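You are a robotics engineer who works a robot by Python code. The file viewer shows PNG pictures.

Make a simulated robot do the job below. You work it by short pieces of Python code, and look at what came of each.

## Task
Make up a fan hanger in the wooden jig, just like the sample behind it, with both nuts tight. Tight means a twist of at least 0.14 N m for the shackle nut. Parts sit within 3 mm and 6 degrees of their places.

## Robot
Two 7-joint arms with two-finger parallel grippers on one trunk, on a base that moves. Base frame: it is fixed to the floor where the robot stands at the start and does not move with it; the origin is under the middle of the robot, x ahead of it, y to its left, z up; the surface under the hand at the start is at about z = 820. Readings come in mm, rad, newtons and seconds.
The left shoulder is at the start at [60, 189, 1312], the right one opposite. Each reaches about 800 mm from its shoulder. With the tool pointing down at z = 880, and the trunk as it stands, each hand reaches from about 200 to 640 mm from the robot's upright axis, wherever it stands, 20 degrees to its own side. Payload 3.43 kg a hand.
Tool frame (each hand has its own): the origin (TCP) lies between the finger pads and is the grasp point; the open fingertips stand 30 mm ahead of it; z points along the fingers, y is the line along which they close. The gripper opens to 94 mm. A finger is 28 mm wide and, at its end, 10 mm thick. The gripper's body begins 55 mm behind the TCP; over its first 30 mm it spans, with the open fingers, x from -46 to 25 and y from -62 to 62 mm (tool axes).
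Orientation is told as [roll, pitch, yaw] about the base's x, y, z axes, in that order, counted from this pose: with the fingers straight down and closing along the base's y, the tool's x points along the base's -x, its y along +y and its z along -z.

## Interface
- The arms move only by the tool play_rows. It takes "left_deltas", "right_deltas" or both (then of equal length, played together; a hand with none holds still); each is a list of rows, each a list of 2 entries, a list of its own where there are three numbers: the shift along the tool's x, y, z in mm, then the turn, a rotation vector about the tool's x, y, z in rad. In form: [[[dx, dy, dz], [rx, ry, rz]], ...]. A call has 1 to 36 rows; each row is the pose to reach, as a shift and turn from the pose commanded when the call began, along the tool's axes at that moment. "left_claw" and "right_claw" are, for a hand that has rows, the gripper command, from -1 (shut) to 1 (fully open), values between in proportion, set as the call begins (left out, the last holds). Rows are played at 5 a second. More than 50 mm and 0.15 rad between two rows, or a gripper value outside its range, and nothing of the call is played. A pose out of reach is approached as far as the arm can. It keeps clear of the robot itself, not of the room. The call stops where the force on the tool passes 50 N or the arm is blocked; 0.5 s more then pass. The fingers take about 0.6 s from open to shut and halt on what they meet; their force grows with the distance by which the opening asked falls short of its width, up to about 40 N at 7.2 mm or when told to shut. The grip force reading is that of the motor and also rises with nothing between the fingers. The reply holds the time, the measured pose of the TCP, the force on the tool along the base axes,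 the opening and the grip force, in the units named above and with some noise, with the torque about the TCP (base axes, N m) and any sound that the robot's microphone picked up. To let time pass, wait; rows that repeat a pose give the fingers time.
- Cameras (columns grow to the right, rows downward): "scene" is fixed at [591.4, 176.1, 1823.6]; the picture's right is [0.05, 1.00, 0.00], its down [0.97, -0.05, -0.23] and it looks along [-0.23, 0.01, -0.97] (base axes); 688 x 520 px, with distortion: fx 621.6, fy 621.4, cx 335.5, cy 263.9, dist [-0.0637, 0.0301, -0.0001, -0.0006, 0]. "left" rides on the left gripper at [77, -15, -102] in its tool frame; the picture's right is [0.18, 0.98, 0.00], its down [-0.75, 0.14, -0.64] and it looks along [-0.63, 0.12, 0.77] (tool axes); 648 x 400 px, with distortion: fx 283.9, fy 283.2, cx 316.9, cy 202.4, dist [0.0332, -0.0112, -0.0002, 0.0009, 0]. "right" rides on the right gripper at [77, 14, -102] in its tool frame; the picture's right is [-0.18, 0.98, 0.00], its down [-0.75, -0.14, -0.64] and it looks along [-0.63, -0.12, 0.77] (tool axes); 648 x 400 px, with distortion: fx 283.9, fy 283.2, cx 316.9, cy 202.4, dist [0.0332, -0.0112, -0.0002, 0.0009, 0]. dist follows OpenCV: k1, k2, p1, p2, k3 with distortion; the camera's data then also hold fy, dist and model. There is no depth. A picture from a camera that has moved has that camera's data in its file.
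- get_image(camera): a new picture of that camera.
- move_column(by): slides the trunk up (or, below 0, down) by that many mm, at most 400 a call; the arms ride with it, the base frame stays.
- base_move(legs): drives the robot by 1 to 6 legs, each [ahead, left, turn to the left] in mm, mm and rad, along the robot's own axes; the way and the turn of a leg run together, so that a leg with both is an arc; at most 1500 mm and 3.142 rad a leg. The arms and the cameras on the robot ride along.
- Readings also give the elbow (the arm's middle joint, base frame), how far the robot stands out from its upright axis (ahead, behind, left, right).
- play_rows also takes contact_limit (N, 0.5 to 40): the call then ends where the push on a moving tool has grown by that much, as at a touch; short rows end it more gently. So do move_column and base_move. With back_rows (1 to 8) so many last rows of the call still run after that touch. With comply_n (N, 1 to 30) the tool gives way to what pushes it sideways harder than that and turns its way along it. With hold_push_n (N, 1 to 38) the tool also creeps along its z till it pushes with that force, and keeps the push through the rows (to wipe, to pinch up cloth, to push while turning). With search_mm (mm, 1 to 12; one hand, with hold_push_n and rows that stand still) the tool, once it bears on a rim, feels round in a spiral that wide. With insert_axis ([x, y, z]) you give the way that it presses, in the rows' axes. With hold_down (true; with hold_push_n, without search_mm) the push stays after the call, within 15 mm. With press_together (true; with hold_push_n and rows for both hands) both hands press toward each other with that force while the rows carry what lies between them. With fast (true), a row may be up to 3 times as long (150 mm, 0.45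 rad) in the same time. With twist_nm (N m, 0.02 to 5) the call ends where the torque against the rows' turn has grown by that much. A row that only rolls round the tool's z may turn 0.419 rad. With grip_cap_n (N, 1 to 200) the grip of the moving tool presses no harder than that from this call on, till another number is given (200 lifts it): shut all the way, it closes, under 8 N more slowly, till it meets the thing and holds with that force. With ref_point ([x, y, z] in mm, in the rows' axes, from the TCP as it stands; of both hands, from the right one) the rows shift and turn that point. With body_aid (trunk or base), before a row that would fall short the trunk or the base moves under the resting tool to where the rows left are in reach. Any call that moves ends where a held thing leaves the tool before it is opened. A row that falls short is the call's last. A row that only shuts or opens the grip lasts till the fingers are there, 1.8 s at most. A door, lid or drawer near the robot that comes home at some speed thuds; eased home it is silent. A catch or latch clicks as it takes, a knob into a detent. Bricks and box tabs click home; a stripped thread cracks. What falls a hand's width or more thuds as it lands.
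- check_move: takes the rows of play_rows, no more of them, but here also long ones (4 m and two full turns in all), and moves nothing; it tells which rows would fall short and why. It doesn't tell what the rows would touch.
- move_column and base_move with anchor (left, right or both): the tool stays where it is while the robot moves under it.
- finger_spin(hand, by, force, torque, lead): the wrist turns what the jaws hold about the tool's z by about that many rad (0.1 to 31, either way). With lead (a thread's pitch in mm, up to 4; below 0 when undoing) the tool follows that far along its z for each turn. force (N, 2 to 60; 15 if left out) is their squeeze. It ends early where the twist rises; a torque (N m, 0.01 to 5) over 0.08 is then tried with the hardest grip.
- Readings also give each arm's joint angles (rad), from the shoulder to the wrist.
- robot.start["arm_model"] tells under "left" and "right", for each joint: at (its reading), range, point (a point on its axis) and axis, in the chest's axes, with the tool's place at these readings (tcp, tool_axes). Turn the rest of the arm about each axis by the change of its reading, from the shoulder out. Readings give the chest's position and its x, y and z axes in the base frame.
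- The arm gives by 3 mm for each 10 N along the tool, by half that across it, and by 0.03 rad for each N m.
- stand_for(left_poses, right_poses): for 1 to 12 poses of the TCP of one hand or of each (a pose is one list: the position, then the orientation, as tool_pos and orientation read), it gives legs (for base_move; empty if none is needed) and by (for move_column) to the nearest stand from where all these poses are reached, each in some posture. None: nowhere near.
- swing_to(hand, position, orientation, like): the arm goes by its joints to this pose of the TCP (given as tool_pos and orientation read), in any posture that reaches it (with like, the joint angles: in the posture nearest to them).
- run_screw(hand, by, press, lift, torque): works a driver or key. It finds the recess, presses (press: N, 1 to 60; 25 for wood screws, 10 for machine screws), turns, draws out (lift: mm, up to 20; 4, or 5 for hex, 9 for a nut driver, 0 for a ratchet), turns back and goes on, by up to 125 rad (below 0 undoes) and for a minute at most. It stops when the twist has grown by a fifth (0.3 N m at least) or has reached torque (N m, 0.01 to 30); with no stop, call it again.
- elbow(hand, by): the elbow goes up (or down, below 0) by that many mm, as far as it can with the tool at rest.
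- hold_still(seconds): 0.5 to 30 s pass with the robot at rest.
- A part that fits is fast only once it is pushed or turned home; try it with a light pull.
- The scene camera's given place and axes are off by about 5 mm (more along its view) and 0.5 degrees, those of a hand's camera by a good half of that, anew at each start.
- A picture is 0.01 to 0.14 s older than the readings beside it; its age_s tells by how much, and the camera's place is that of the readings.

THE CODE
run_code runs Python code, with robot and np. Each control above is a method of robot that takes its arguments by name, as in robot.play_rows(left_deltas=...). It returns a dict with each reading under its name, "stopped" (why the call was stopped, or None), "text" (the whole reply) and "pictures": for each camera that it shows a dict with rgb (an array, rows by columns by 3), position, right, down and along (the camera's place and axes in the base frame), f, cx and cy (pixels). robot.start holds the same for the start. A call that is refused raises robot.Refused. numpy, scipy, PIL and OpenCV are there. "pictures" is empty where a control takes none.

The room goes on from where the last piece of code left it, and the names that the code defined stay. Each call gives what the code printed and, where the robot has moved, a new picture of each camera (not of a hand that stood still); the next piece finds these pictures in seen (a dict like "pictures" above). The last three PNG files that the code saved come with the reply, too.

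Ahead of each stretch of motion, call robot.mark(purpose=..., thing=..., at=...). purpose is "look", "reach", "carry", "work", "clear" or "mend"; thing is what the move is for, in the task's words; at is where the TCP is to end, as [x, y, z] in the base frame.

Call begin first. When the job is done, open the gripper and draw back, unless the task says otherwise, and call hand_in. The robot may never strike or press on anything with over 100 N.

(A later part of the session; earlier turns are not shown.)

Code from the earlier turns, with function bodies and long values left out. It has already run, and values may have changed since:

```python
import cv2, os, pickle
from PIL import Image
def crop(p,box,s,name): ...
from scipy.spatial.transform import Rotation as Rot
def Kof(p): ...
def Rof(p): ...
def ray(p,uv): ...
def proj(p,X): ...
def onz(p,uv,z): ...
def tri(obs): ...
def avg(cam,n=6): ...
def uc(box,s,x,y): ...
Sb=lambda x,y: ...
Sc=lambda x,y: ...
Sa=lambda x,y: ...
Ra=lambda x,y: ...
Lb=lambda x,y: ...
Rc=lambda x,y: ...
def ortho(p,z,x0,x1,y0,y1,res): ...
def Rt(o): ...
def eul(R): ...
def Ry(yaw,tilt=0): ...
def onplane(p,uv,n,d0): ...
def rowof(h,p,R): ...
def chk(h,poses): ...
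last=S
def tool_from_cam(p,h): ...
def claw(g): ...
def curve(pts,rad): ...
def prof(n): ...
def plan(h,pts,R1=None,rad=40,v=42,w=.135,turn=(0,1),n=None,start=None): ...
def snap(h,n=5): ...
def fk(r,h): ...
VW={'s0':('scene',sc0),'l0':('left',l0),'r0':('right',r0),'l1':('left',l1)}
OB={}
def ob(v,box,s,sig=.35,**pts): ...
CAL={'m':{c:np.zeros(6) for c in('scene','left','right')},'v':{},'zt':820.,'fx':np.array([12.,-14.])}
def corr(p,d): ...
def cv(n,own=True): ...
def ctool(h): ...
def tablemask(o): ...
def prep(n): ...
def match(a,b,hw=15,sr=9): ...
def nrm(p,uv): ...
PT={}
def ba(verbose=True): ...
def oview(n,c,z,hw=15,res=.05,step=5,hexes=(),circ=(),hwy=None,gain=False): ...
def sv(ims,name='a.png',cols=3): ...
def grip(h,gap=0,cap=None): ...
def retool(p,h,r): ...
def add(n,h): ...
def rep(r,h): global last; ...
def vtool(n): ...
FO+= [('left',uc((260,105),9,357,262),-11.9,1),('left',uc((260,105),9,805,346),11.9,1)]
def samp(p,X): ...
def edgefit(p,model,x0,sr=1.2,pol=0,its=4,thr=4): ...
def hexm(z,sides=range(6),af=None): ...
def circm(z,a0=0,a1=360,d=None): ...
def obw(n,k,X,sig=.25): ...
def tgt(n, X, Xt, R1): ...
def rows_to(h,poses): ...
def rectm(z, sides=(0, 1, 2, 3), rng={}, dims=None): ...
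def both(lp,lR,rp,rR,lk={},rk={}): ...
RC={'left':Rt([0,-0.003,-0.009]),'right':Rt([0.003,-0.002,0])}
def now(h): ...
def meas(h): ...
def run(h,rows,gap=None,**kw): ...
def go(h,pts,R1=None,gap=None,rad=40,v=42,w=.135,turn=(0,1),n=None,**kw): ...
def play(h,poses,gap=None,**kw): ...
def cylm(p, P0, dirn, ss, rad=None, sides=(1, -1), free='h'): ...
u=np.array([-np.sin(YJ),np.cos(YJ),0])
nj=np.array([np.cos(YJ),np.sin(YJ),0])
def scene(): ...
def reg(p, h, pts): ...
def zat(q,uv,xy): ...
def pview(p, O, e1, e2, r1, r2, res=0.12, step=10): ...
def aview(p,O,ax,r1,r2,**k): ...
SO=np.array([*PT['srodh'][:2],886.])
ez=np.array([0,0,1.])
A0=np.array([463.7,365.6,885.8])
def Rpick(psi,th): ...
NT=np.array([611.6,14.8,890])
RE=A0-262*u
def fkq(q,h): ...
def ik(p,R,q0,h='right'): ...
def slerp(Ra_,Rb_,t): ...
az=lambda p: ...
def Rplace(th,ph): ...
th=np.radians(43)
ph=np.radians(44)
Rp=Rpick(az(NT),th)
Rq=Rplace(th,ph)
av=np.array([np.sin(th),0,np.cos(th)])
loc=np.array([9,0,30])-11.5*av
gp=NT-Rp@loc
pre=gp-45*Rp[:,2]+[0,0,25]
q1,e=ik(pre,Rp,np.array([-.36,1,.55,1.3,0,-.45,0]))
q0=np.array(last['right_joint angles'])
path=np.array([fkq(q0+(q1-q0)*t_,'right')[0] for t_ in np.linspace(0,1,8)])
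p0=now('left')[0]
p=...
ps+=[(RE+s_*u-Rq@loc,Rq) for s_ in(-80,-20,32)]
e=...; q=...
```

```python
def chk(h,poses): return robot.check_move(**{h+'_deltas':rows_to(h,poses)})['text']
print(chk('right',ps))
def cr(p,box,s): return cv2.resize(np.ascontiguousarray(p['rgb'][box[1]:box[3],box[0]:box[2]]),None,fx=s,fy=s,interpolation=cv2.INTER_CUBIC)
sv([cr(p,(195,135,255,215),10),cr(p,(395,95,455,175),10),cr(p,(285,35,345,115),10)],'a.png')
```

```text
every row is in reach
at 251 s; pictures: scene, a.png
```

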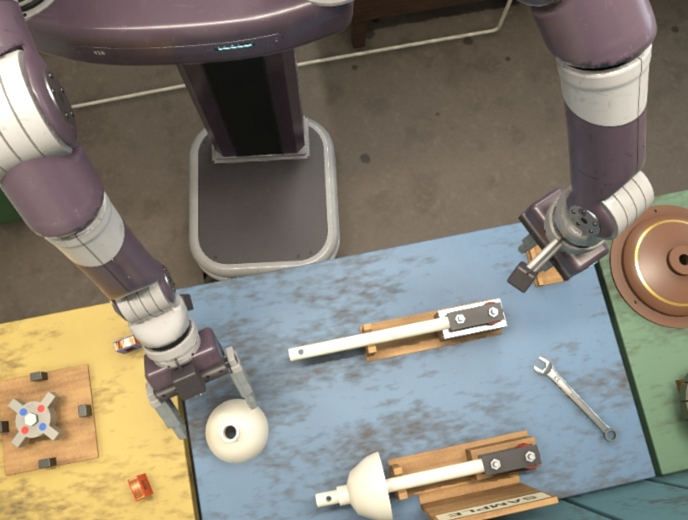

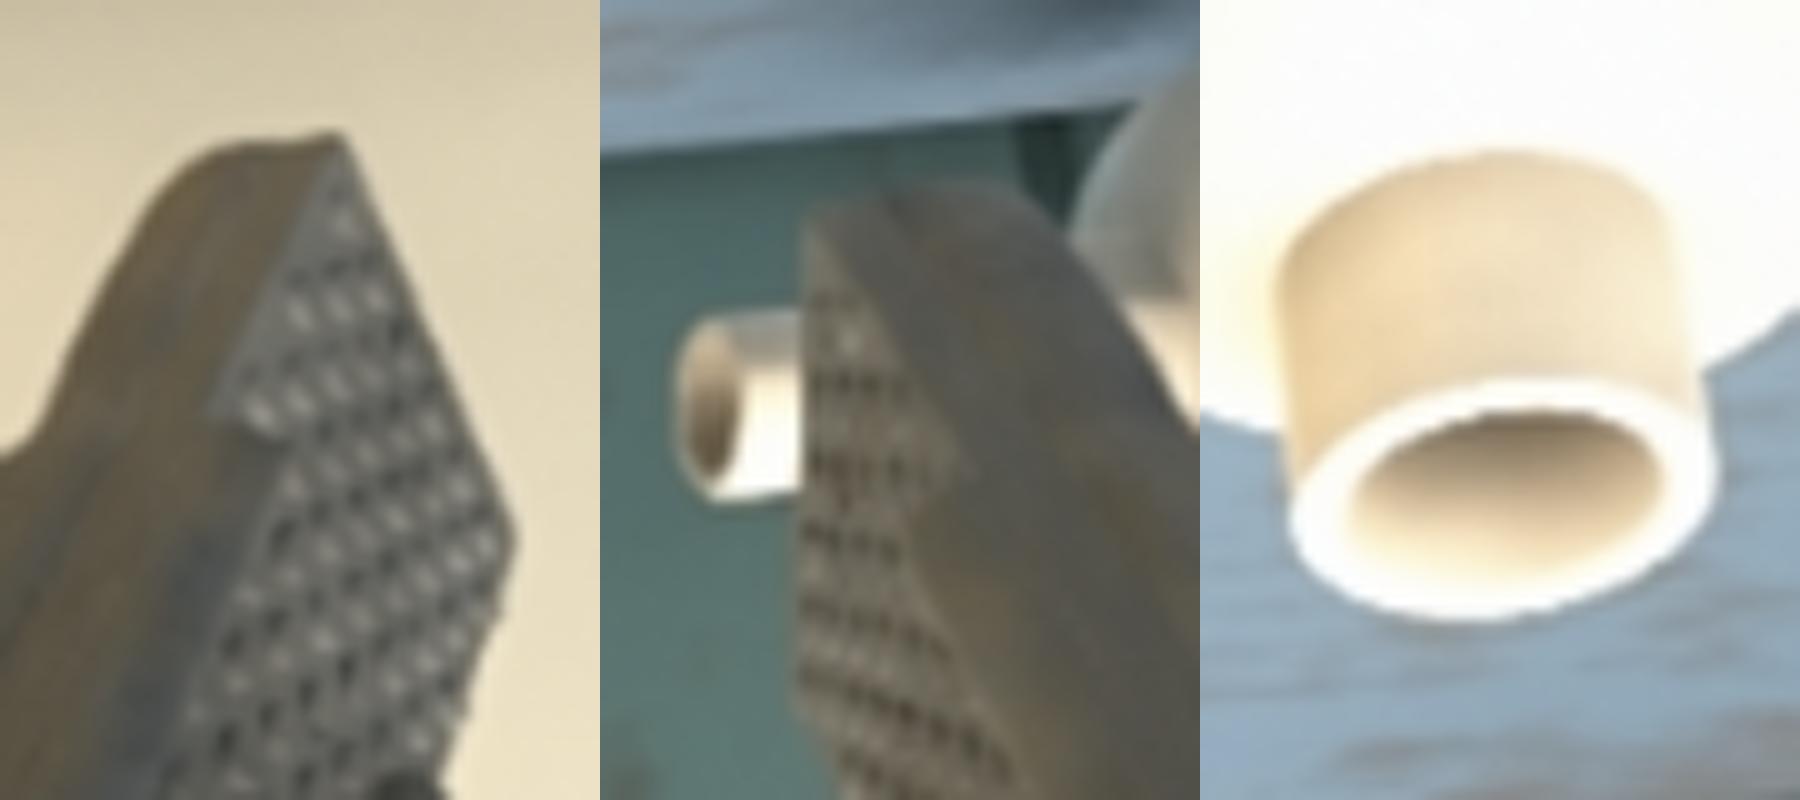

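```python
FO+=[('right',uc((195,135),10,343,132),-48.15,1),('right',uc((195,135),10,517,535),-48.15,-1)]
f=edgefit(cv('r2'),circm(888),[611.6,14.5,27],sr=2,pol=-1);print(f)
OB['canopy']={};obw('r2','canopy',[*f[0][:2],888]);obw('s0','canopy',[611.7,14.75,888],.15)
f=edgefit(cv('l16'),circm(888),[611.6,14.5,27],sr=2.5,pol=-1);print(f);obw('l16','canopy',[*f[0][:2],888],.4)
print([match('r2',b) for b in('s0','r0')]);ba(False)
print(PT['canopy'],vtool('r2')[0],eul(vtool('r2')[1]))
print([onz(ctool('right'),uv,30).round(1) for h,uv,y,s in FO if h=='right'])
NT=PT['canopy'].copy()
for L in(13,14,15): print(L,edgefit(cv('r2'),circm(NT[2]-L,140,260,27),NT[:2],sr=3,pol=1))
print(edgefit(cv('r2'),circm(NT[2],100,300),[*NT[:2],20.5],sr=2,pol=1))
```

```text
(array([612.132,  14.24 ,  27.408]), 0.25, 39, 40)
(array([614.594,  13.265,  27.94 ]), 0.39, 40, 40)
[14, 21]
pt rms 0.7229091355666775 []
scene [-2.329 -3.918 -7.033  3.956 -2.006  0.2  ]
left [-0.344 -1.647 -2.53   0.716 -1.547 -2.214]
right [-1.968  0.757 -0.731  0.323 -4.687 -4.874]
zt 820.1674953393737 [ 13.124 -13.881]
l36 [-0.02   0.334  0.726 -0.659  0.728 -0.887]
l38 [-0.  0. -0. -0. -0. -0.]
r2 [ 0.67   0.379  0.033 -0.784  0.671  0.13 ]
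[611.906  14.21  889.141] [570.046  -0.504 964.365] [ 0.001 -0.751  0.354]
[array([13., 48., 30.]), array([-14.8,  47.9,  30. ]), array([ 13. , -47.6,  30. ]), array([-14. , -47.7,  30. ])]
13 (array([609.684,  13.458]), 0.11, 40, 40)
14 (array([611.014,  13.82 ]), 0.11, 40, 40)
15 (array([612.34 ,  14.207]), 0.11, 40, 40)
(array([611.396,  14.067,  20.063]), 0.09, 40, 40)
at 251 s; pictures: none, as the robot has not moved
```

```python
loc=np.array([10,0,30])-10.5*av;off=now('right')[0]-vtool('r2')[0];gp=NT-Rp@loc+off
robot.mark(purpose='reach',thing='canopy',at=gp.tolist())
go('right',[gp+[-4,-1.5,22],gp],Rp,gap=40,v=16,rad=15);print(last['right_joint angles'])
p=add('r3','right');t,R=vtool('r3')
crop(p,(200,50,440,230),6,'a.png')
print(R.T@(NT-t),loc,proj(cv('r3'),NT),proj(ctool('right'),loc))
```

```text
t 252.1 stopped: None | [601.1, 8.9, 907.8] [-0.002, -0.749, 0.356] F [-0.4, 1.0, -0.6] T [0.01, 0.01, -0.01] gap 39.7 grip 0.0 chest [3.4, 1.4, 1308.3]
{"right joints allow a turn about the tool's z of": [2.967, -2.967]}
[-0.351, 1.271, 0.431, 1.075, -0.009, -0.386, 0.003]
[ 3.932  1.255 21.82 ] [ 2.839  0.    22.321] [[323.599 155.964]] [[321.514 157.686]]
at 252 s; pictures: scene, right, a.png
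```

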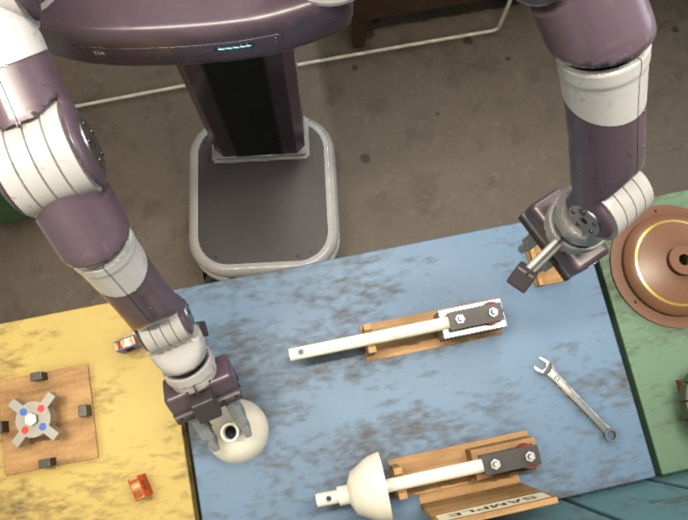

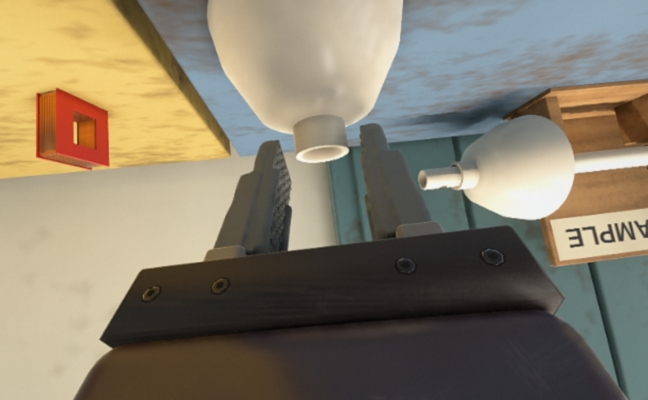

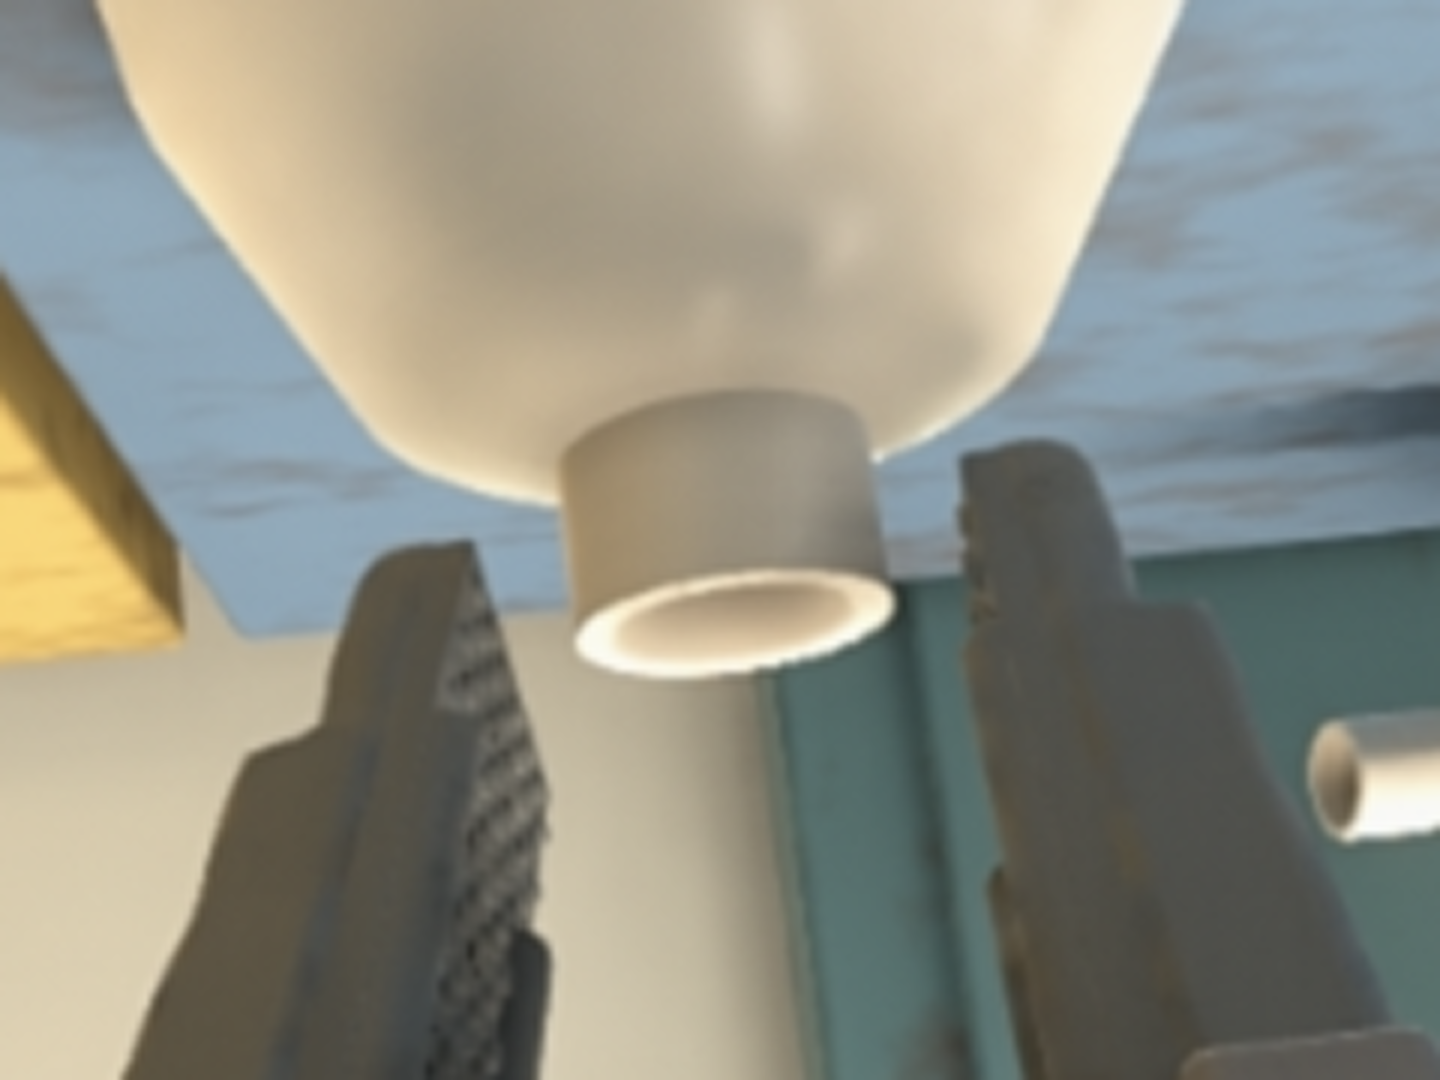

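```python
FO+=[('right',uc((200,50),6,472,541),-21,1),('right',uc((200,50),6,960,457),21,1)]
def ring3(ax,dia,a0=0,a1=360,off=0):
    ax=np.array(ax,float);e2=np.array([0,1.,0]);e2=e2-ax*(e2@ax);e2/=np.linalg.norm(e2);e1=np.cross(e2,ax)
    a=np.radians(np.linspace(a0,a1,40,endpoint=False));N=np.cos(a)[:,None]*e1+np.sin(a)[:,None]*e2
    return ax*off+N*dia/2,N
def intool(p,h):
    q=ctool(h);q['rgb']=p['rgb'];return q
def neckfit(p,x0):
    Xr,N=ring3(av,27.3);return edgefit(intool(p,'right'),lambda x:(x+Xr,N),x0,sr=2,pol=-1)
f=edgefit(cv('r3'),circm(887.3),[611.9,13.6,27.3],sr=2.5,pol=-1);print(f);obw('r3','canopy',[*f[0][:2],887.3])
print([match('r3',b) for b in('s0','r2')]);ba(False)
t,R=vtool('r3');l3=R.T@(PT['canopy']-t);print(l3,R.T@[0,0,-1],av,neckfit(p,l3))
grip('right')
p4=retool(snap('right'),'right',last);print(neckfit(p4,l3));crop(p4,(200,50,440,230),6,'a.png')
```

```text
(array([614.615,  14.268,  27.848]), 0.32, 40, 40)
[14, 12]
pt rms 0.7237488707744553 []
scene [-2.351 -3.925 -7.306  3.931 -2.048  0.377]
left [-0.332 -1.691 -2.469  0.718 -1.656 -2.087]
right [-2.028  0.799 -1.023  0.393 -4.68  -4.607]
zt 819.9990702140586 [ 13.102 -13.853]
l38 [ 0.  0.  0. -0.  0. -0.]
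r2 [ 0.556  0.192  0.142 -1.152  0.303  0.142]
r3 [ 0.492  0.679 -0.419  0.097  1.163  0.435]
[ 4.49   0.476 22.814] [0.681 0.001 0.732] [0.682 0.    0.731] (array([ 4.702,  0.593, 22.625]), 0.32, 40, 40)
t 252.7 stopped: None | [600.0, 9.9, 907.7] [-0.002, -0.749, 0.356] F [-0.7, 0.6, -0.2] T [0.04, -0.05, 0.02] gap 25.5 grip 39.9 chest [3.2, 1.4, 1308.3]
{'left_mean force': [0.18, -0.07, -0.45], 'right_mean force': [0.12, 0.06, 0.79], "right joints allow a turn about the tool's z of": [2.967, -2.967]}
(array([ 1.391, -0.345, 25.717]), 0.6, 38, 40)
at 253 s; pictures: scene, right, a.png
```

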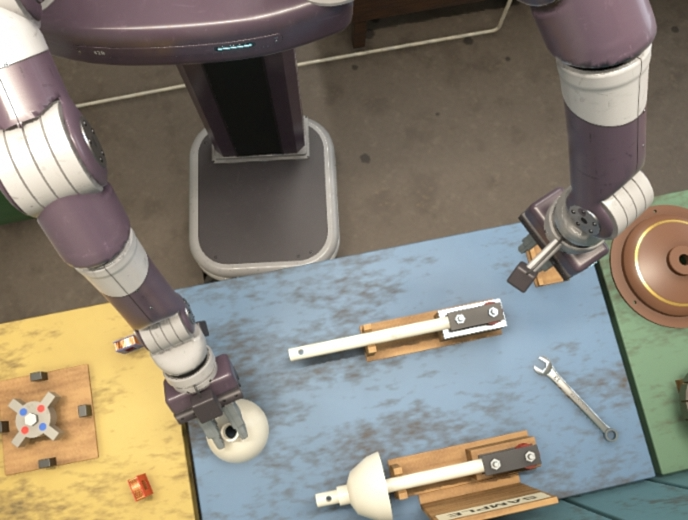

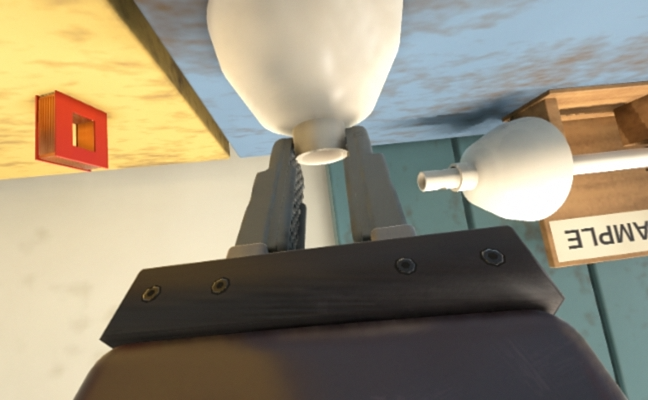

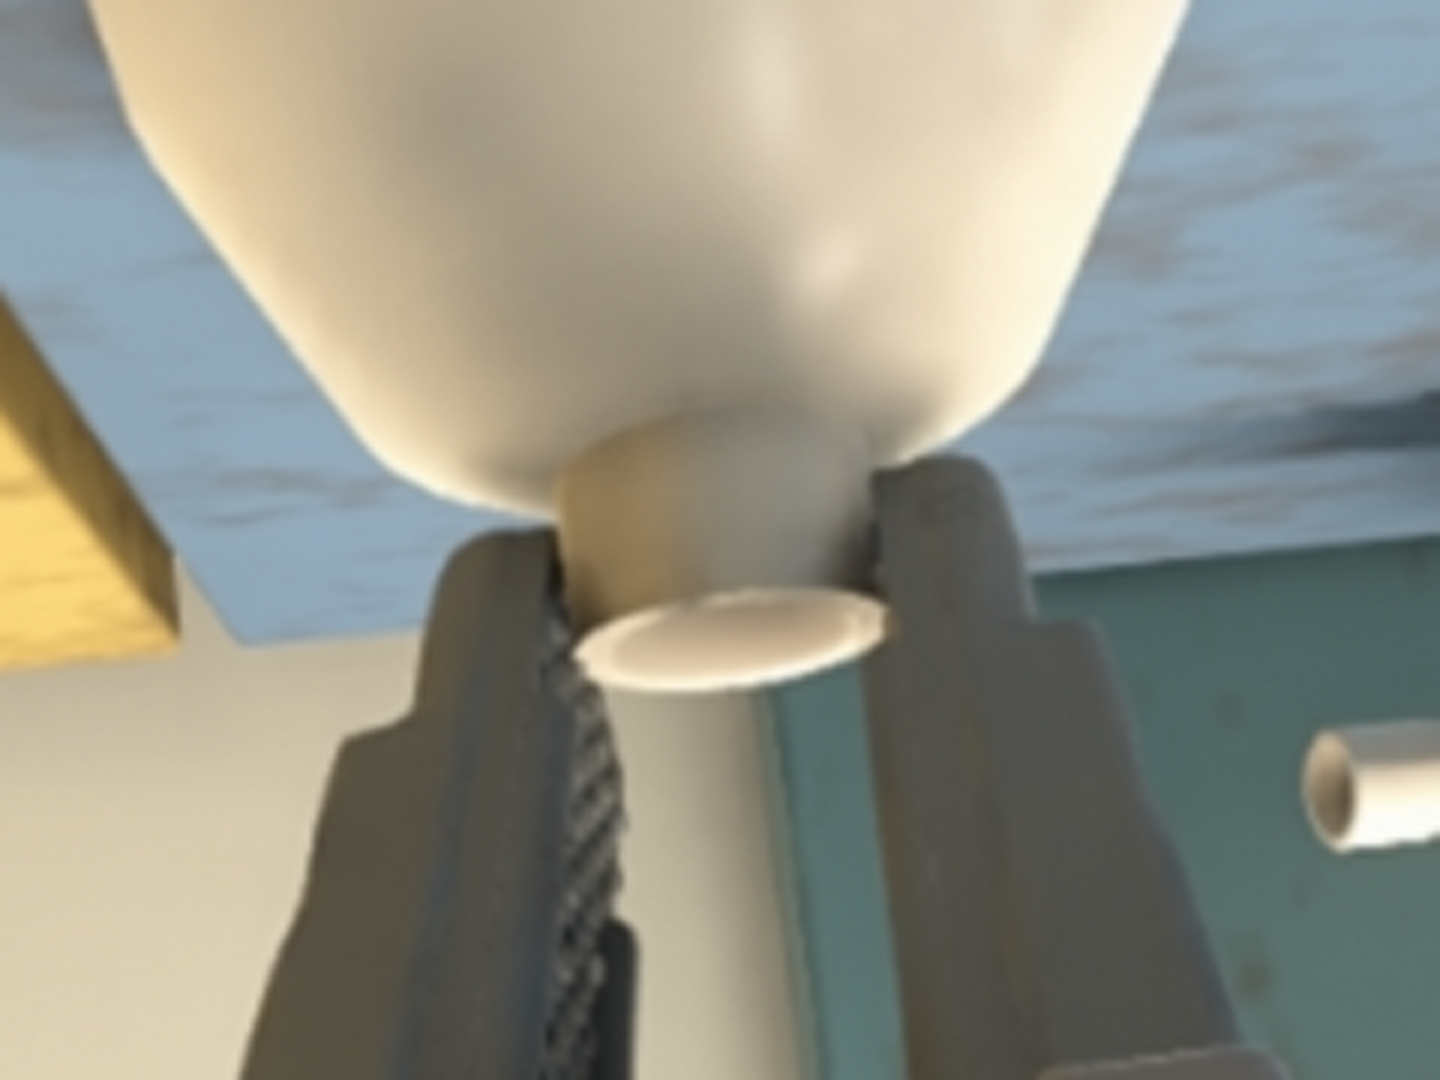

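```python
loc=np.array([3.6,0.1,22.0]);RE=np.array([502.3,106.3,885.5])
p0,Rn=now('right');N0=p0+Rn@loc;E=RE-88*u
C,s=curve([N0,N0+[-3,0,48],E+[0,0,45],E+[0,0,.5]],[30,35]);ps=[];fr=prof(18)
rim,_=ring3(av,100,off=70);mz=[];mr=[]
for f_ in fr:
    Np=np.array([np.interp(f_*s[-1],s,C[:,k]) for k in range(3)]);Rr=slerp(Rn,Rq,float(np.clip((f_-.07)/.88,0,1)));ps.append((Np-Rr@loc,Rr))
    W=Np+rim@Rr.T;mz.append(W[:,2].min()-820);dd=W-RE;sa=dd@u;mr.append(np.hypot(np.minimum(sa,0),np.maximum(np.linalg.norm(dd-sa[:,None]*u,axis=1)-9.5,0)).min())
rows=rows_to('right',ps);dr=max(Rot.from_matrix(a_[1].T@b_[1]).magnitude() for a_,b_ in zip(ps,ps[1:]))
c=chk('right',ps);print(np.round(mz),np.round(mr),dr,c)
if c=='every row is in reach' and dr<.15 and min(mr)>10 and min(mz[3:])>10:
    robot.mark(purpose='carry',thing='canopy',at=(RE+32*u-Rq@loc).tolist())
    run('right',rows);print(last['right_joint angles'])
    p=add('r5','right');crop(p,(180,0,440,200),6,'a.png');s5=scene();crop(s5,(170,290,400,420),7,'b.png')
```

```text
[ 2.  6. 12. 17. 23. 28. 29. 29. 29. 31. 33. 34. 33. 30. 26. 23. 18. 16.] [105. 103.  95.  82.  67.  53.  42.  35.  33.  38.  45.  50.  41.  37.  36.  37.  42.  44.] 0.14190741908220686 every row is in reach
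t 256.6 stopped: None | [508.3, -1.8, 895.1] [0.986, 0.538, -0.769] F [0.1, -0.2, -0.9] T [-0.06, -0.01, 0.0] gap 25.5 grip 39.9 chest [3.3, 0.9, 1308.3]
{"right joints allow a turn about the tool's z of": [0.698, -5.76]}
[-0.063, 1.517, 0.199, 1.333, -1.112, -1.035, 2.285]
at 257 s; pictures: scene, right, a.png, b.png
```

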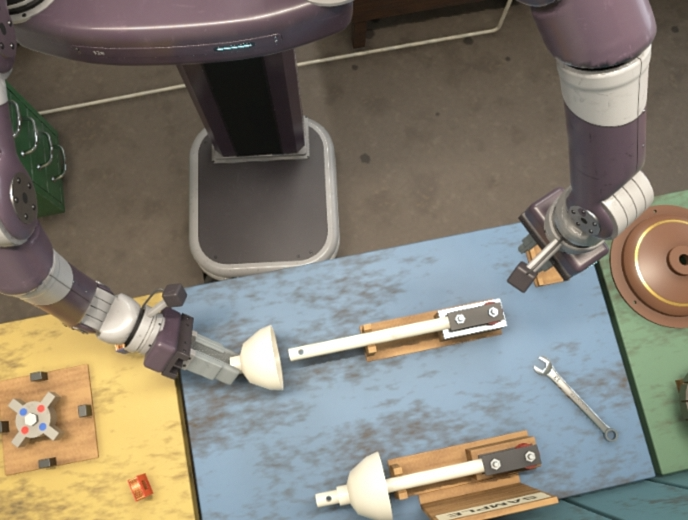

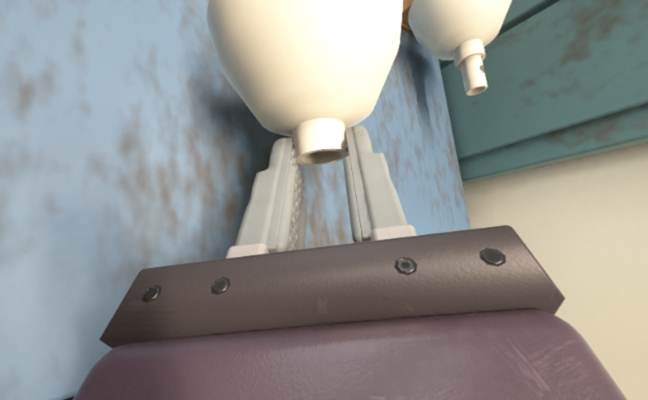

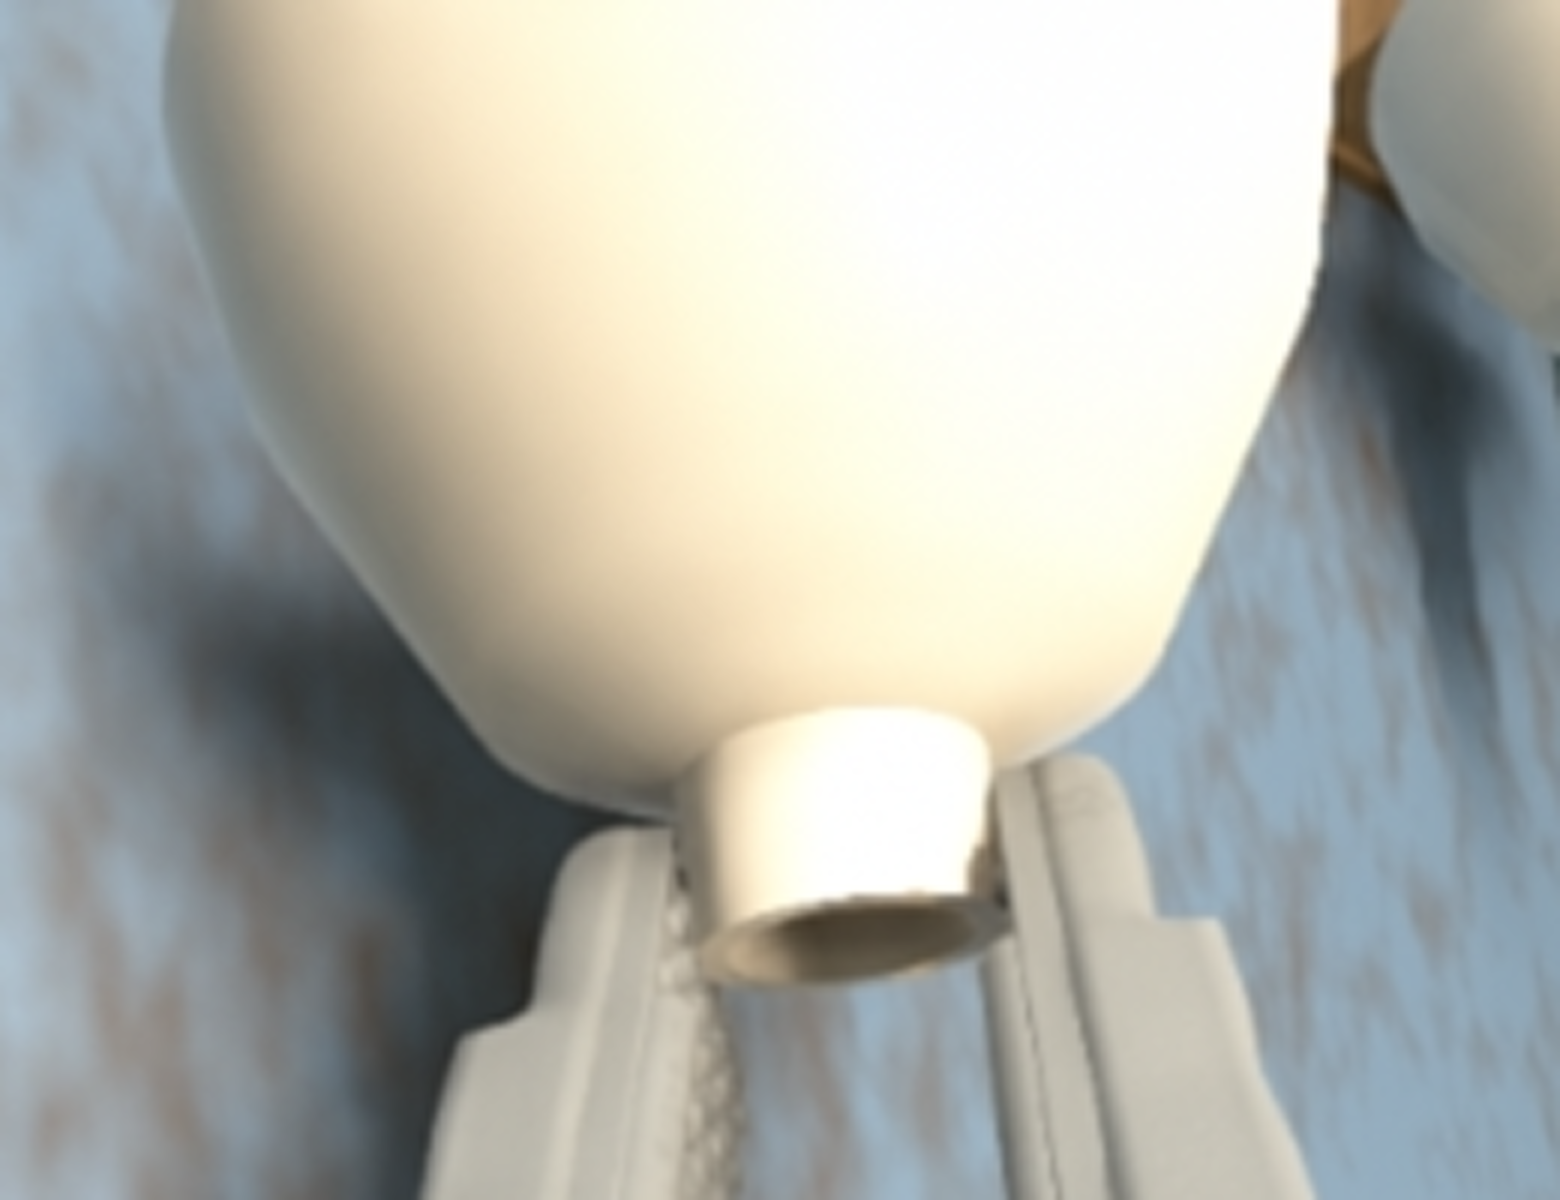

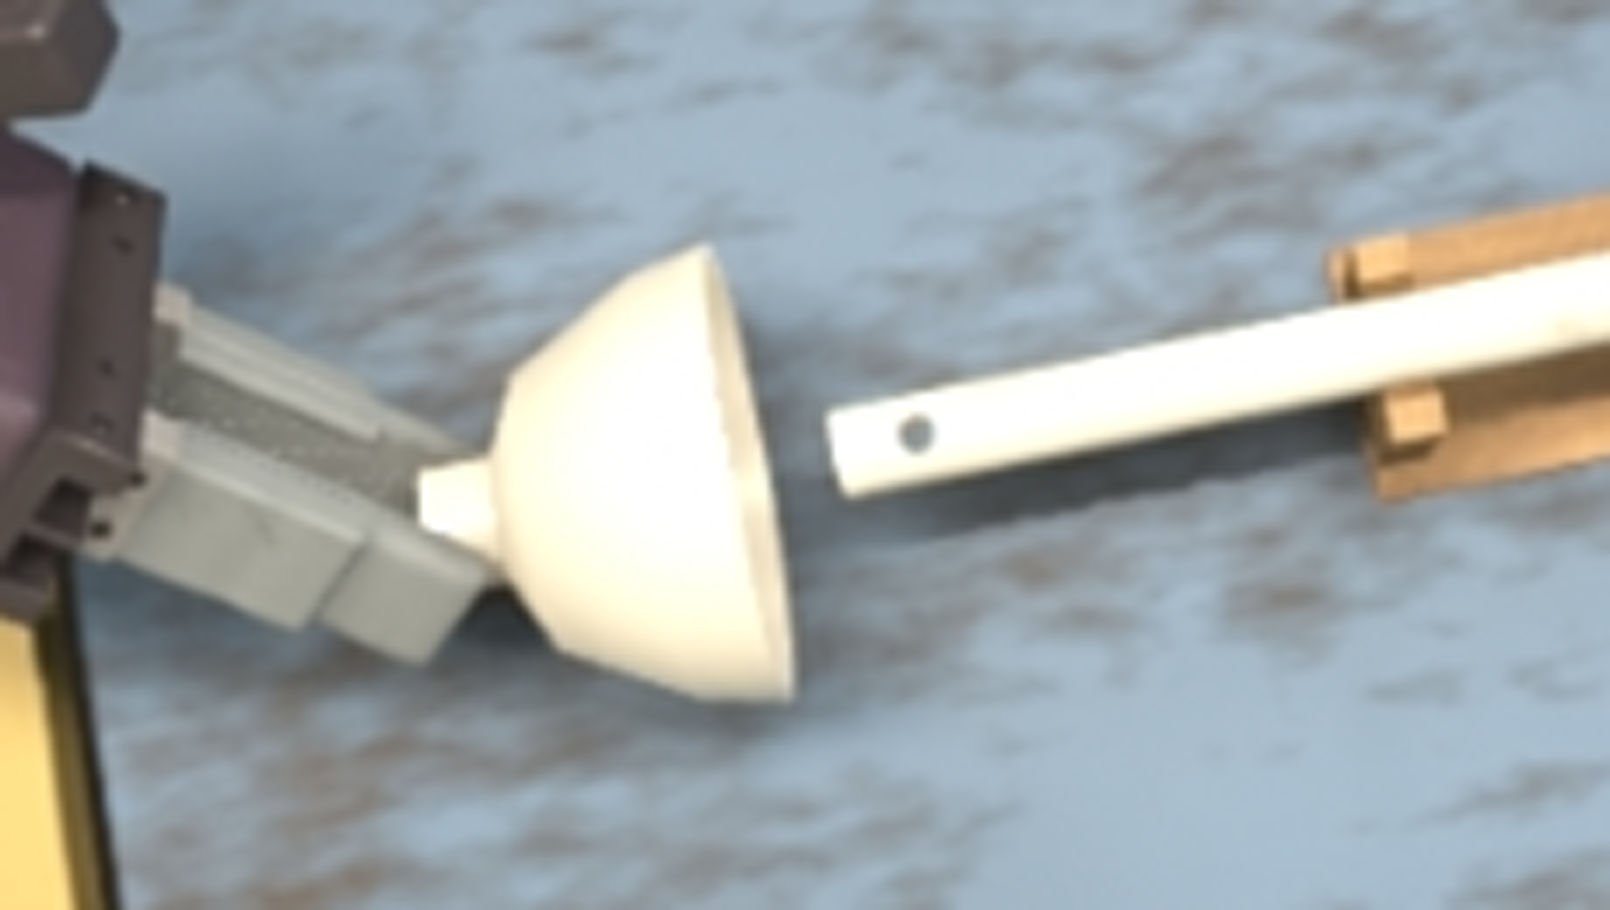

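```python
print([match('r5',b) for b in('s0','r0','l7','l8','r1')]);ba(False)
def sil(p,O,ax,pf,segs=(0,1),near=True):
    v=p['position']-O;sa=v@ax;v=v-ax*sa;D=np.linalg.norm(v);v/=D;w=np.cross(ax,v);X=[];N=[]
    for k in segs:
        (s0_,r0_),(s1_,r1_)=pf[k],pf[k+1];m=(r1_-r0_)/(s1_-s0_);c=(r0_+m*(sa-s0_))/D
        for sg in(1,-1):
            e=c*v+sg*np.sqrt(1-c*c)*w;n=(e-m*ax)/np.hypot(1,m)
            for t_ in np.linspace(.15,.85,10): X.append(O+ax*(s0_+t_*(s1_-s0_))+e*(r0_+t_*(r1_-r0_)));N.append(n)
    if near:
        for a_ in np.radians(np.r_[np.linspace(-50,50,14),np.linspace(150,210,8)]):
            e=np.cos(a_)*v+np.sin(a_)*w;X.append(O+e*13.55);N.append(ax*np.sign(np.cos(a_)))
    return np.array(X),np.array(N)
t3,R3=vtool('r3');l3=R3.T@(PT['canopy']-t3);a3=R3.T@[0,0,-1.];q3=intool(VW['r3'][1],'right')
f=edgefit(q3,lambda x:sil(q3,l3,a3,[(23,x[0]),(51.5,x[1]),(69,x[2])]),[30,45.5,50],sr=1.5);print(l3,f);pf=[(23,f[0][0]),(51.5,f[0][1]),(69,f[0][2])]
def tl(a0,x):
    e2=np.cross(a0,[0,0,1.]);e2/=np.linalg.norm(e2);e1=np.cross(e2,a0);a=a0+e1*x[0]/57.3+e2*x[1]/57.3;return a/np.linalg.norm(a)
res={}
for n,pp in(('r3',VW['r3'][1]),('r4',p4),('r5',VW['r5'][1])):
    qq=intool(pp,'right');f=edgefit(qq,lambda x:sil(qq,x[:3],tl(a3,x[3:]),pf),[*(l3 if n=='r3' else loc),0,0],sr=1.2);print(n,f);res[n]=f[0]
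loc5=l3+res['r5'][:3]-res['r3'][:3];a5=tl(a3,res['r5'][3:]-res['r3'][3:])
t,R=vtool('r5');N5=t+R@loc5;ax5=R@a5;print('vtool',t,'neck',N5,'rel',(N5-RE)@u,(N5-RE)@nj,(N5-RE)[2],'axis',np.degrees(ax5@nj),np.degrees(ax5[2]))
f=edgefit(s5,lambda x:sil(s5,N5+x[0]*nj+x[1]*u,ax5,pf,near=False),[0,0],sr=2.5);print('scene',f)
print('rod',edgefit(s5,cylm(s5,RE,u,np.r_[np.linspace(4,105,25),np.linspace(140,225,20)]),[0,0,9.5],sr=2.5))
for n in('l33','l28','l29'): print(n,edgefit(cv(n),cylm(cv(n),RE,u,np.linspace(10 if n=='l33' else 45,95,25),free='v'),[0,0,9.5],sr=2.5))
print(CAL['zt'],[PT[k][2].round(1) for k in('blkNL','blkNR','blkFR','blkFL')])
```

```text
[27, 33, 0, 0, 6]
pt rms 0.7229681415538579 []
scene [-2.436 -4.013 -7.284  3.857 -1.984  0.613]
left [-0.292 -1.852 -2.338  0.719 -1.803 -1.904]
right [-2.025  0.702 -1.161  0.855 -4.979 -4.706]
zt 819.7380644550777 [ 13.274 -13.696]
r2 [ 0.504  0.208  0.173 -1.273  0.239  0.119]
r3 [ 0.425  0.669 -0.386  0.031  1.061  0.423]
r5 [ 0.029 -0.274 -0.277  1.023  0.082 -0.337]
[ 4.689  0.471 22.857] (array([29.976, 46.009, 49.652]), 0.18, 62, 62)
r3 (array([ 4.807,  0.464, 22.672,  0.353, -0.015]), 0.18, 62, 62)
r4 (array([ 3.935,  0.116, 21.636,  0.296, -0.03 ]), 0.09, 62, 62)
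r5 (array([ -5.932,  -2.384,  32.896, -11.094,  -2.344]), 0.34, 56, 62)
vtool [508.11   -1.466 895.416] neck [522.643  21.04  874.949] rel -87.31733355486813 7.669330891298373 -10.551037261416582 axis -6.353339017697031 9.64217836481529
scene (array([-0.237, -0.857]), 0.89, 37, 40)
rod (array([-0.01 , -0.275,  9.438]), 0.16, 90, 90)
l33 (array([-1.218,  0.34 ,  9.316]), 0.42, 46, 50)
l28 (array([ 8.437, -9.115,  9.748]), 0.71, 49, 50)
l29 (array([-15.734,  18.681,   9.225]), 1.16, 33, 50)
819.7380644550777 [np.float64(873.3), np.float64(873.6), np.float64(873.5), np.float64(873.5)]
at 257 s; pictures: none, as the robot has not moved
```

```python
loc5=l3+res['r4'][:3]-res['r3'][:3];a5=a3
def over(p,X,box,s):
    o=cr(p,box,s)
    for x,y in proj(p,X): cv2.circle(o,(int(round((x-box[0]+.5)*s-.5)),int(round((y-box[1]+.5)*s-.5))),2,(255,0,0),-1)
    return o
qq=intool(VW['r5'][1],'right');q4=intool(p4,'right');X=sil(qq,loc5,a5,pf)[0]
sv([over(q4,X,(200,0,410,175),4.2),over(qq,X,(200,0,410,175),4.2)],'a.png')
for q_ in(q4,qq): print(edgefit(q_,lambda x:sil(q_,loc5+x[2]*a5,tl(a3,x[:2]),pf,near=False),[0,0,0],sr=1.))
N5=t+R@loc5;ax5=R@a5;print('neck',N5,'rel',(N5-RE)@u,(N5-RE)@nj,(N5-RE)[2],'axis',np.degrees(ax5@nj),np.degrees(ax5[2]))
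f=edgefit(s5,lambda x:sil(s5,N5+x[0]*nj+x[1]*u,ax5,pf,near=False),[0,0],sr=2.5);print('scene',f)
sv([aview(cv(n),RE,u,(-10,150),(-20,20),res=.1,step=5) for n in('l28','l29','l34','l35')],'b.png',cols=1)
for n in('l28','l29','l34','l35','l33'):
    v=cv(n)['position']-RE;print(n,np.degrees(np.arctan2(v[2],-v@nj)))
```

```text
(array([ 0.233, -0.02 , -0.16 ]), 0.08, 40, 40)
(array([ 1.524, -0.146, -0.065]), 0.19, 40, 40)
neck [514.042  18.204 887.13 ] rel -88.86642430366292 -1.2536751458950095 1.630072112042285 axis 0.0785755250273191 0.17765249505649183
scene (array([1.115, 0.053]), 0.11, 40, 40)
l28 28.590056268232495
l29 21.03015731835824
l34 31.682234896714856
l35 23.588507513936715
l33 65.01499662141423
at 257 s; pictures: a.png, b.png
```

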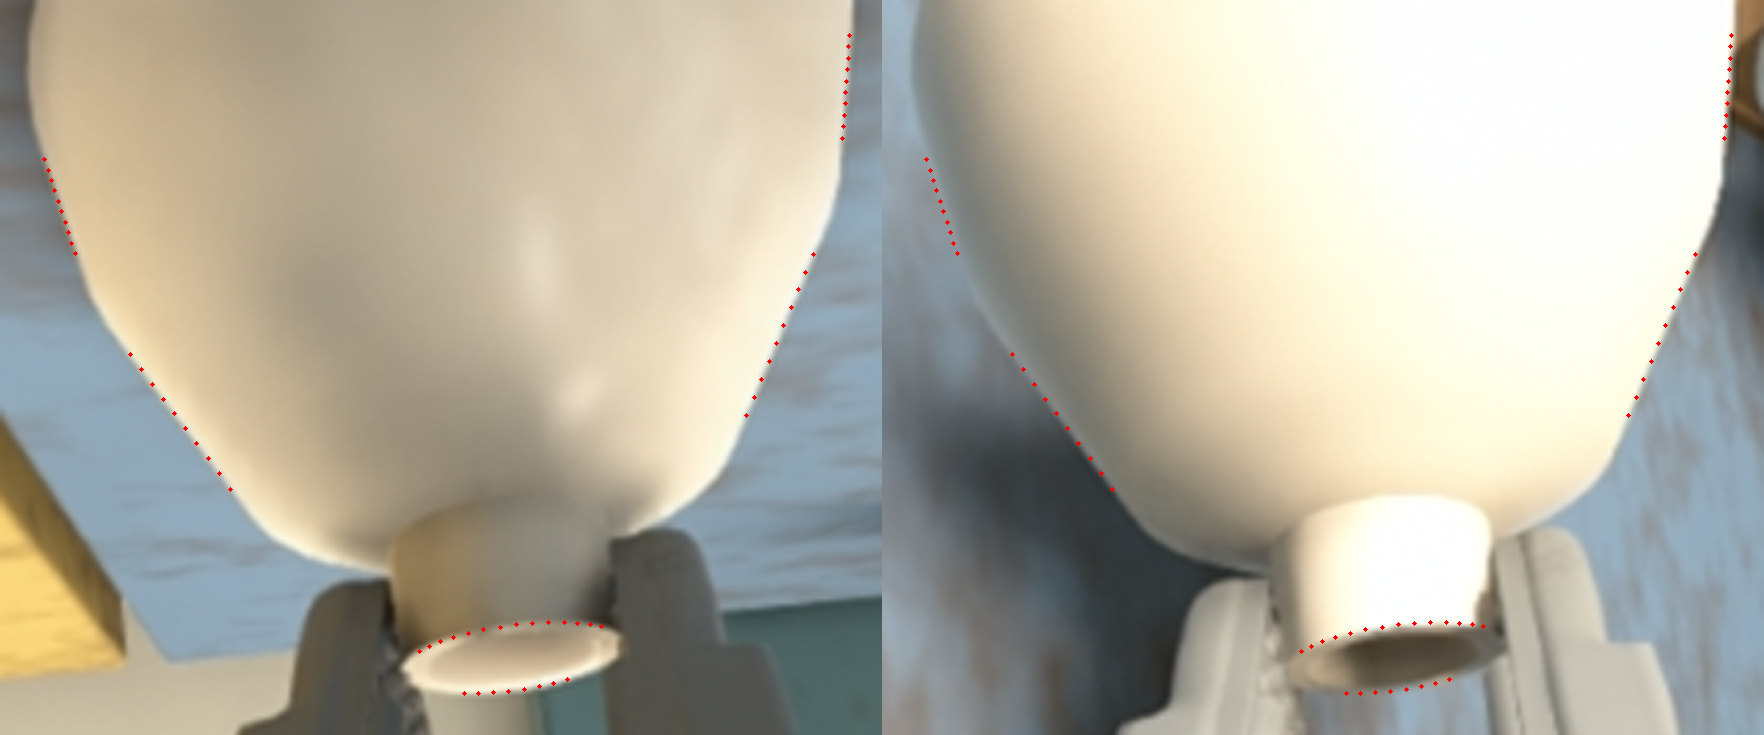

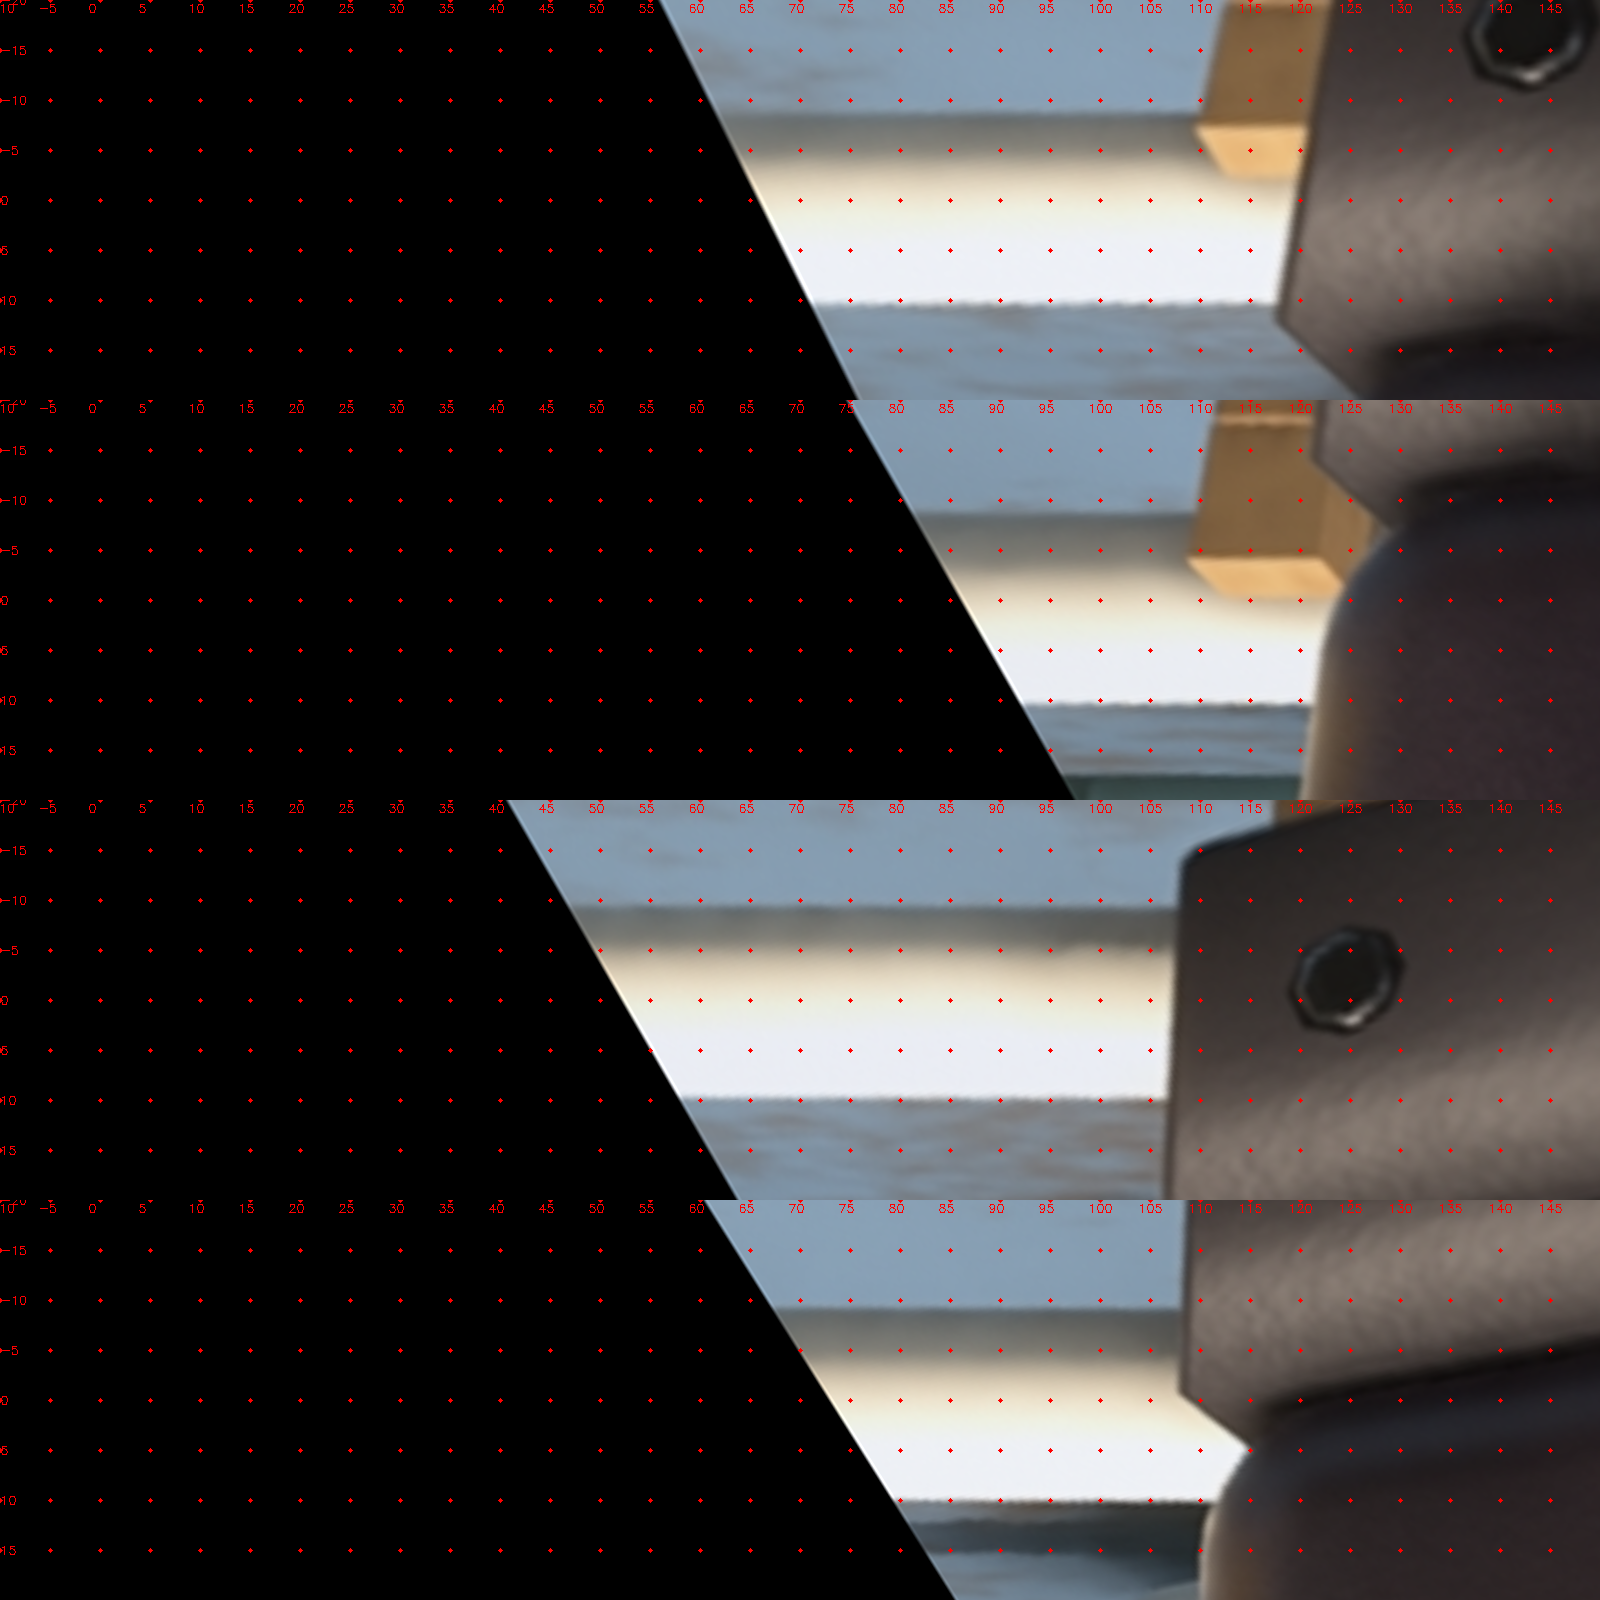

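```python
p0,R1=now('right');a=p0+.5*nj+[0,0,-.9]
ss=list(range(5,66,5))+[69,72,75,78,82,86,90,95,100,105,110,114,118,120.7]
robot.mark(purpose='carry',thing='canopy',at=(a+120.7*u).tolist())
play('right',[(a+s_*u,R1) for s_ in ss],contact_limit=3);print(last['right_joint angles'],(now('right')[0]-p0)@u)
p=add('r6','right');crop(p,(180,40,440,260),5,'a.png');s6=scene()
sv([aview(s6,A0-244*u,u,(-90,130),(-55,55),res=.15),aview(cv('s0'),SO,u,(-90,130),(-55,55),res=.15)],'b.png',cols=1)
```

```text
t 260.4 stopped: stopped in row 16 (right hand): the force on the tool changed by as much as was asked; the commanded pose now lies on the row's line, as far along as the tool got | [499.7, 70.1, 894.7] [0.986, 0.538, -0.769] F [0.1, -0.3, -0.6] T [-0.07, 0.02, 0.0] gap 25.5 grip 40.1 chest [3.1, 1.2, 1308.3]
{"right joints allow a turn about the tool's z of": [0.698, -5.411], 'stopped in row 16 (right hand)': "the force on the tool changed by as much as was asked; the commanded pose now lies on the row's line, as far along as the tool got"}
[-0.253, 1.518, 0.209, 1.311, -0.922, -1.014, 2.281] 72.3849947856756
at 260 s; pictures: scene, right, a.png, b.png
```

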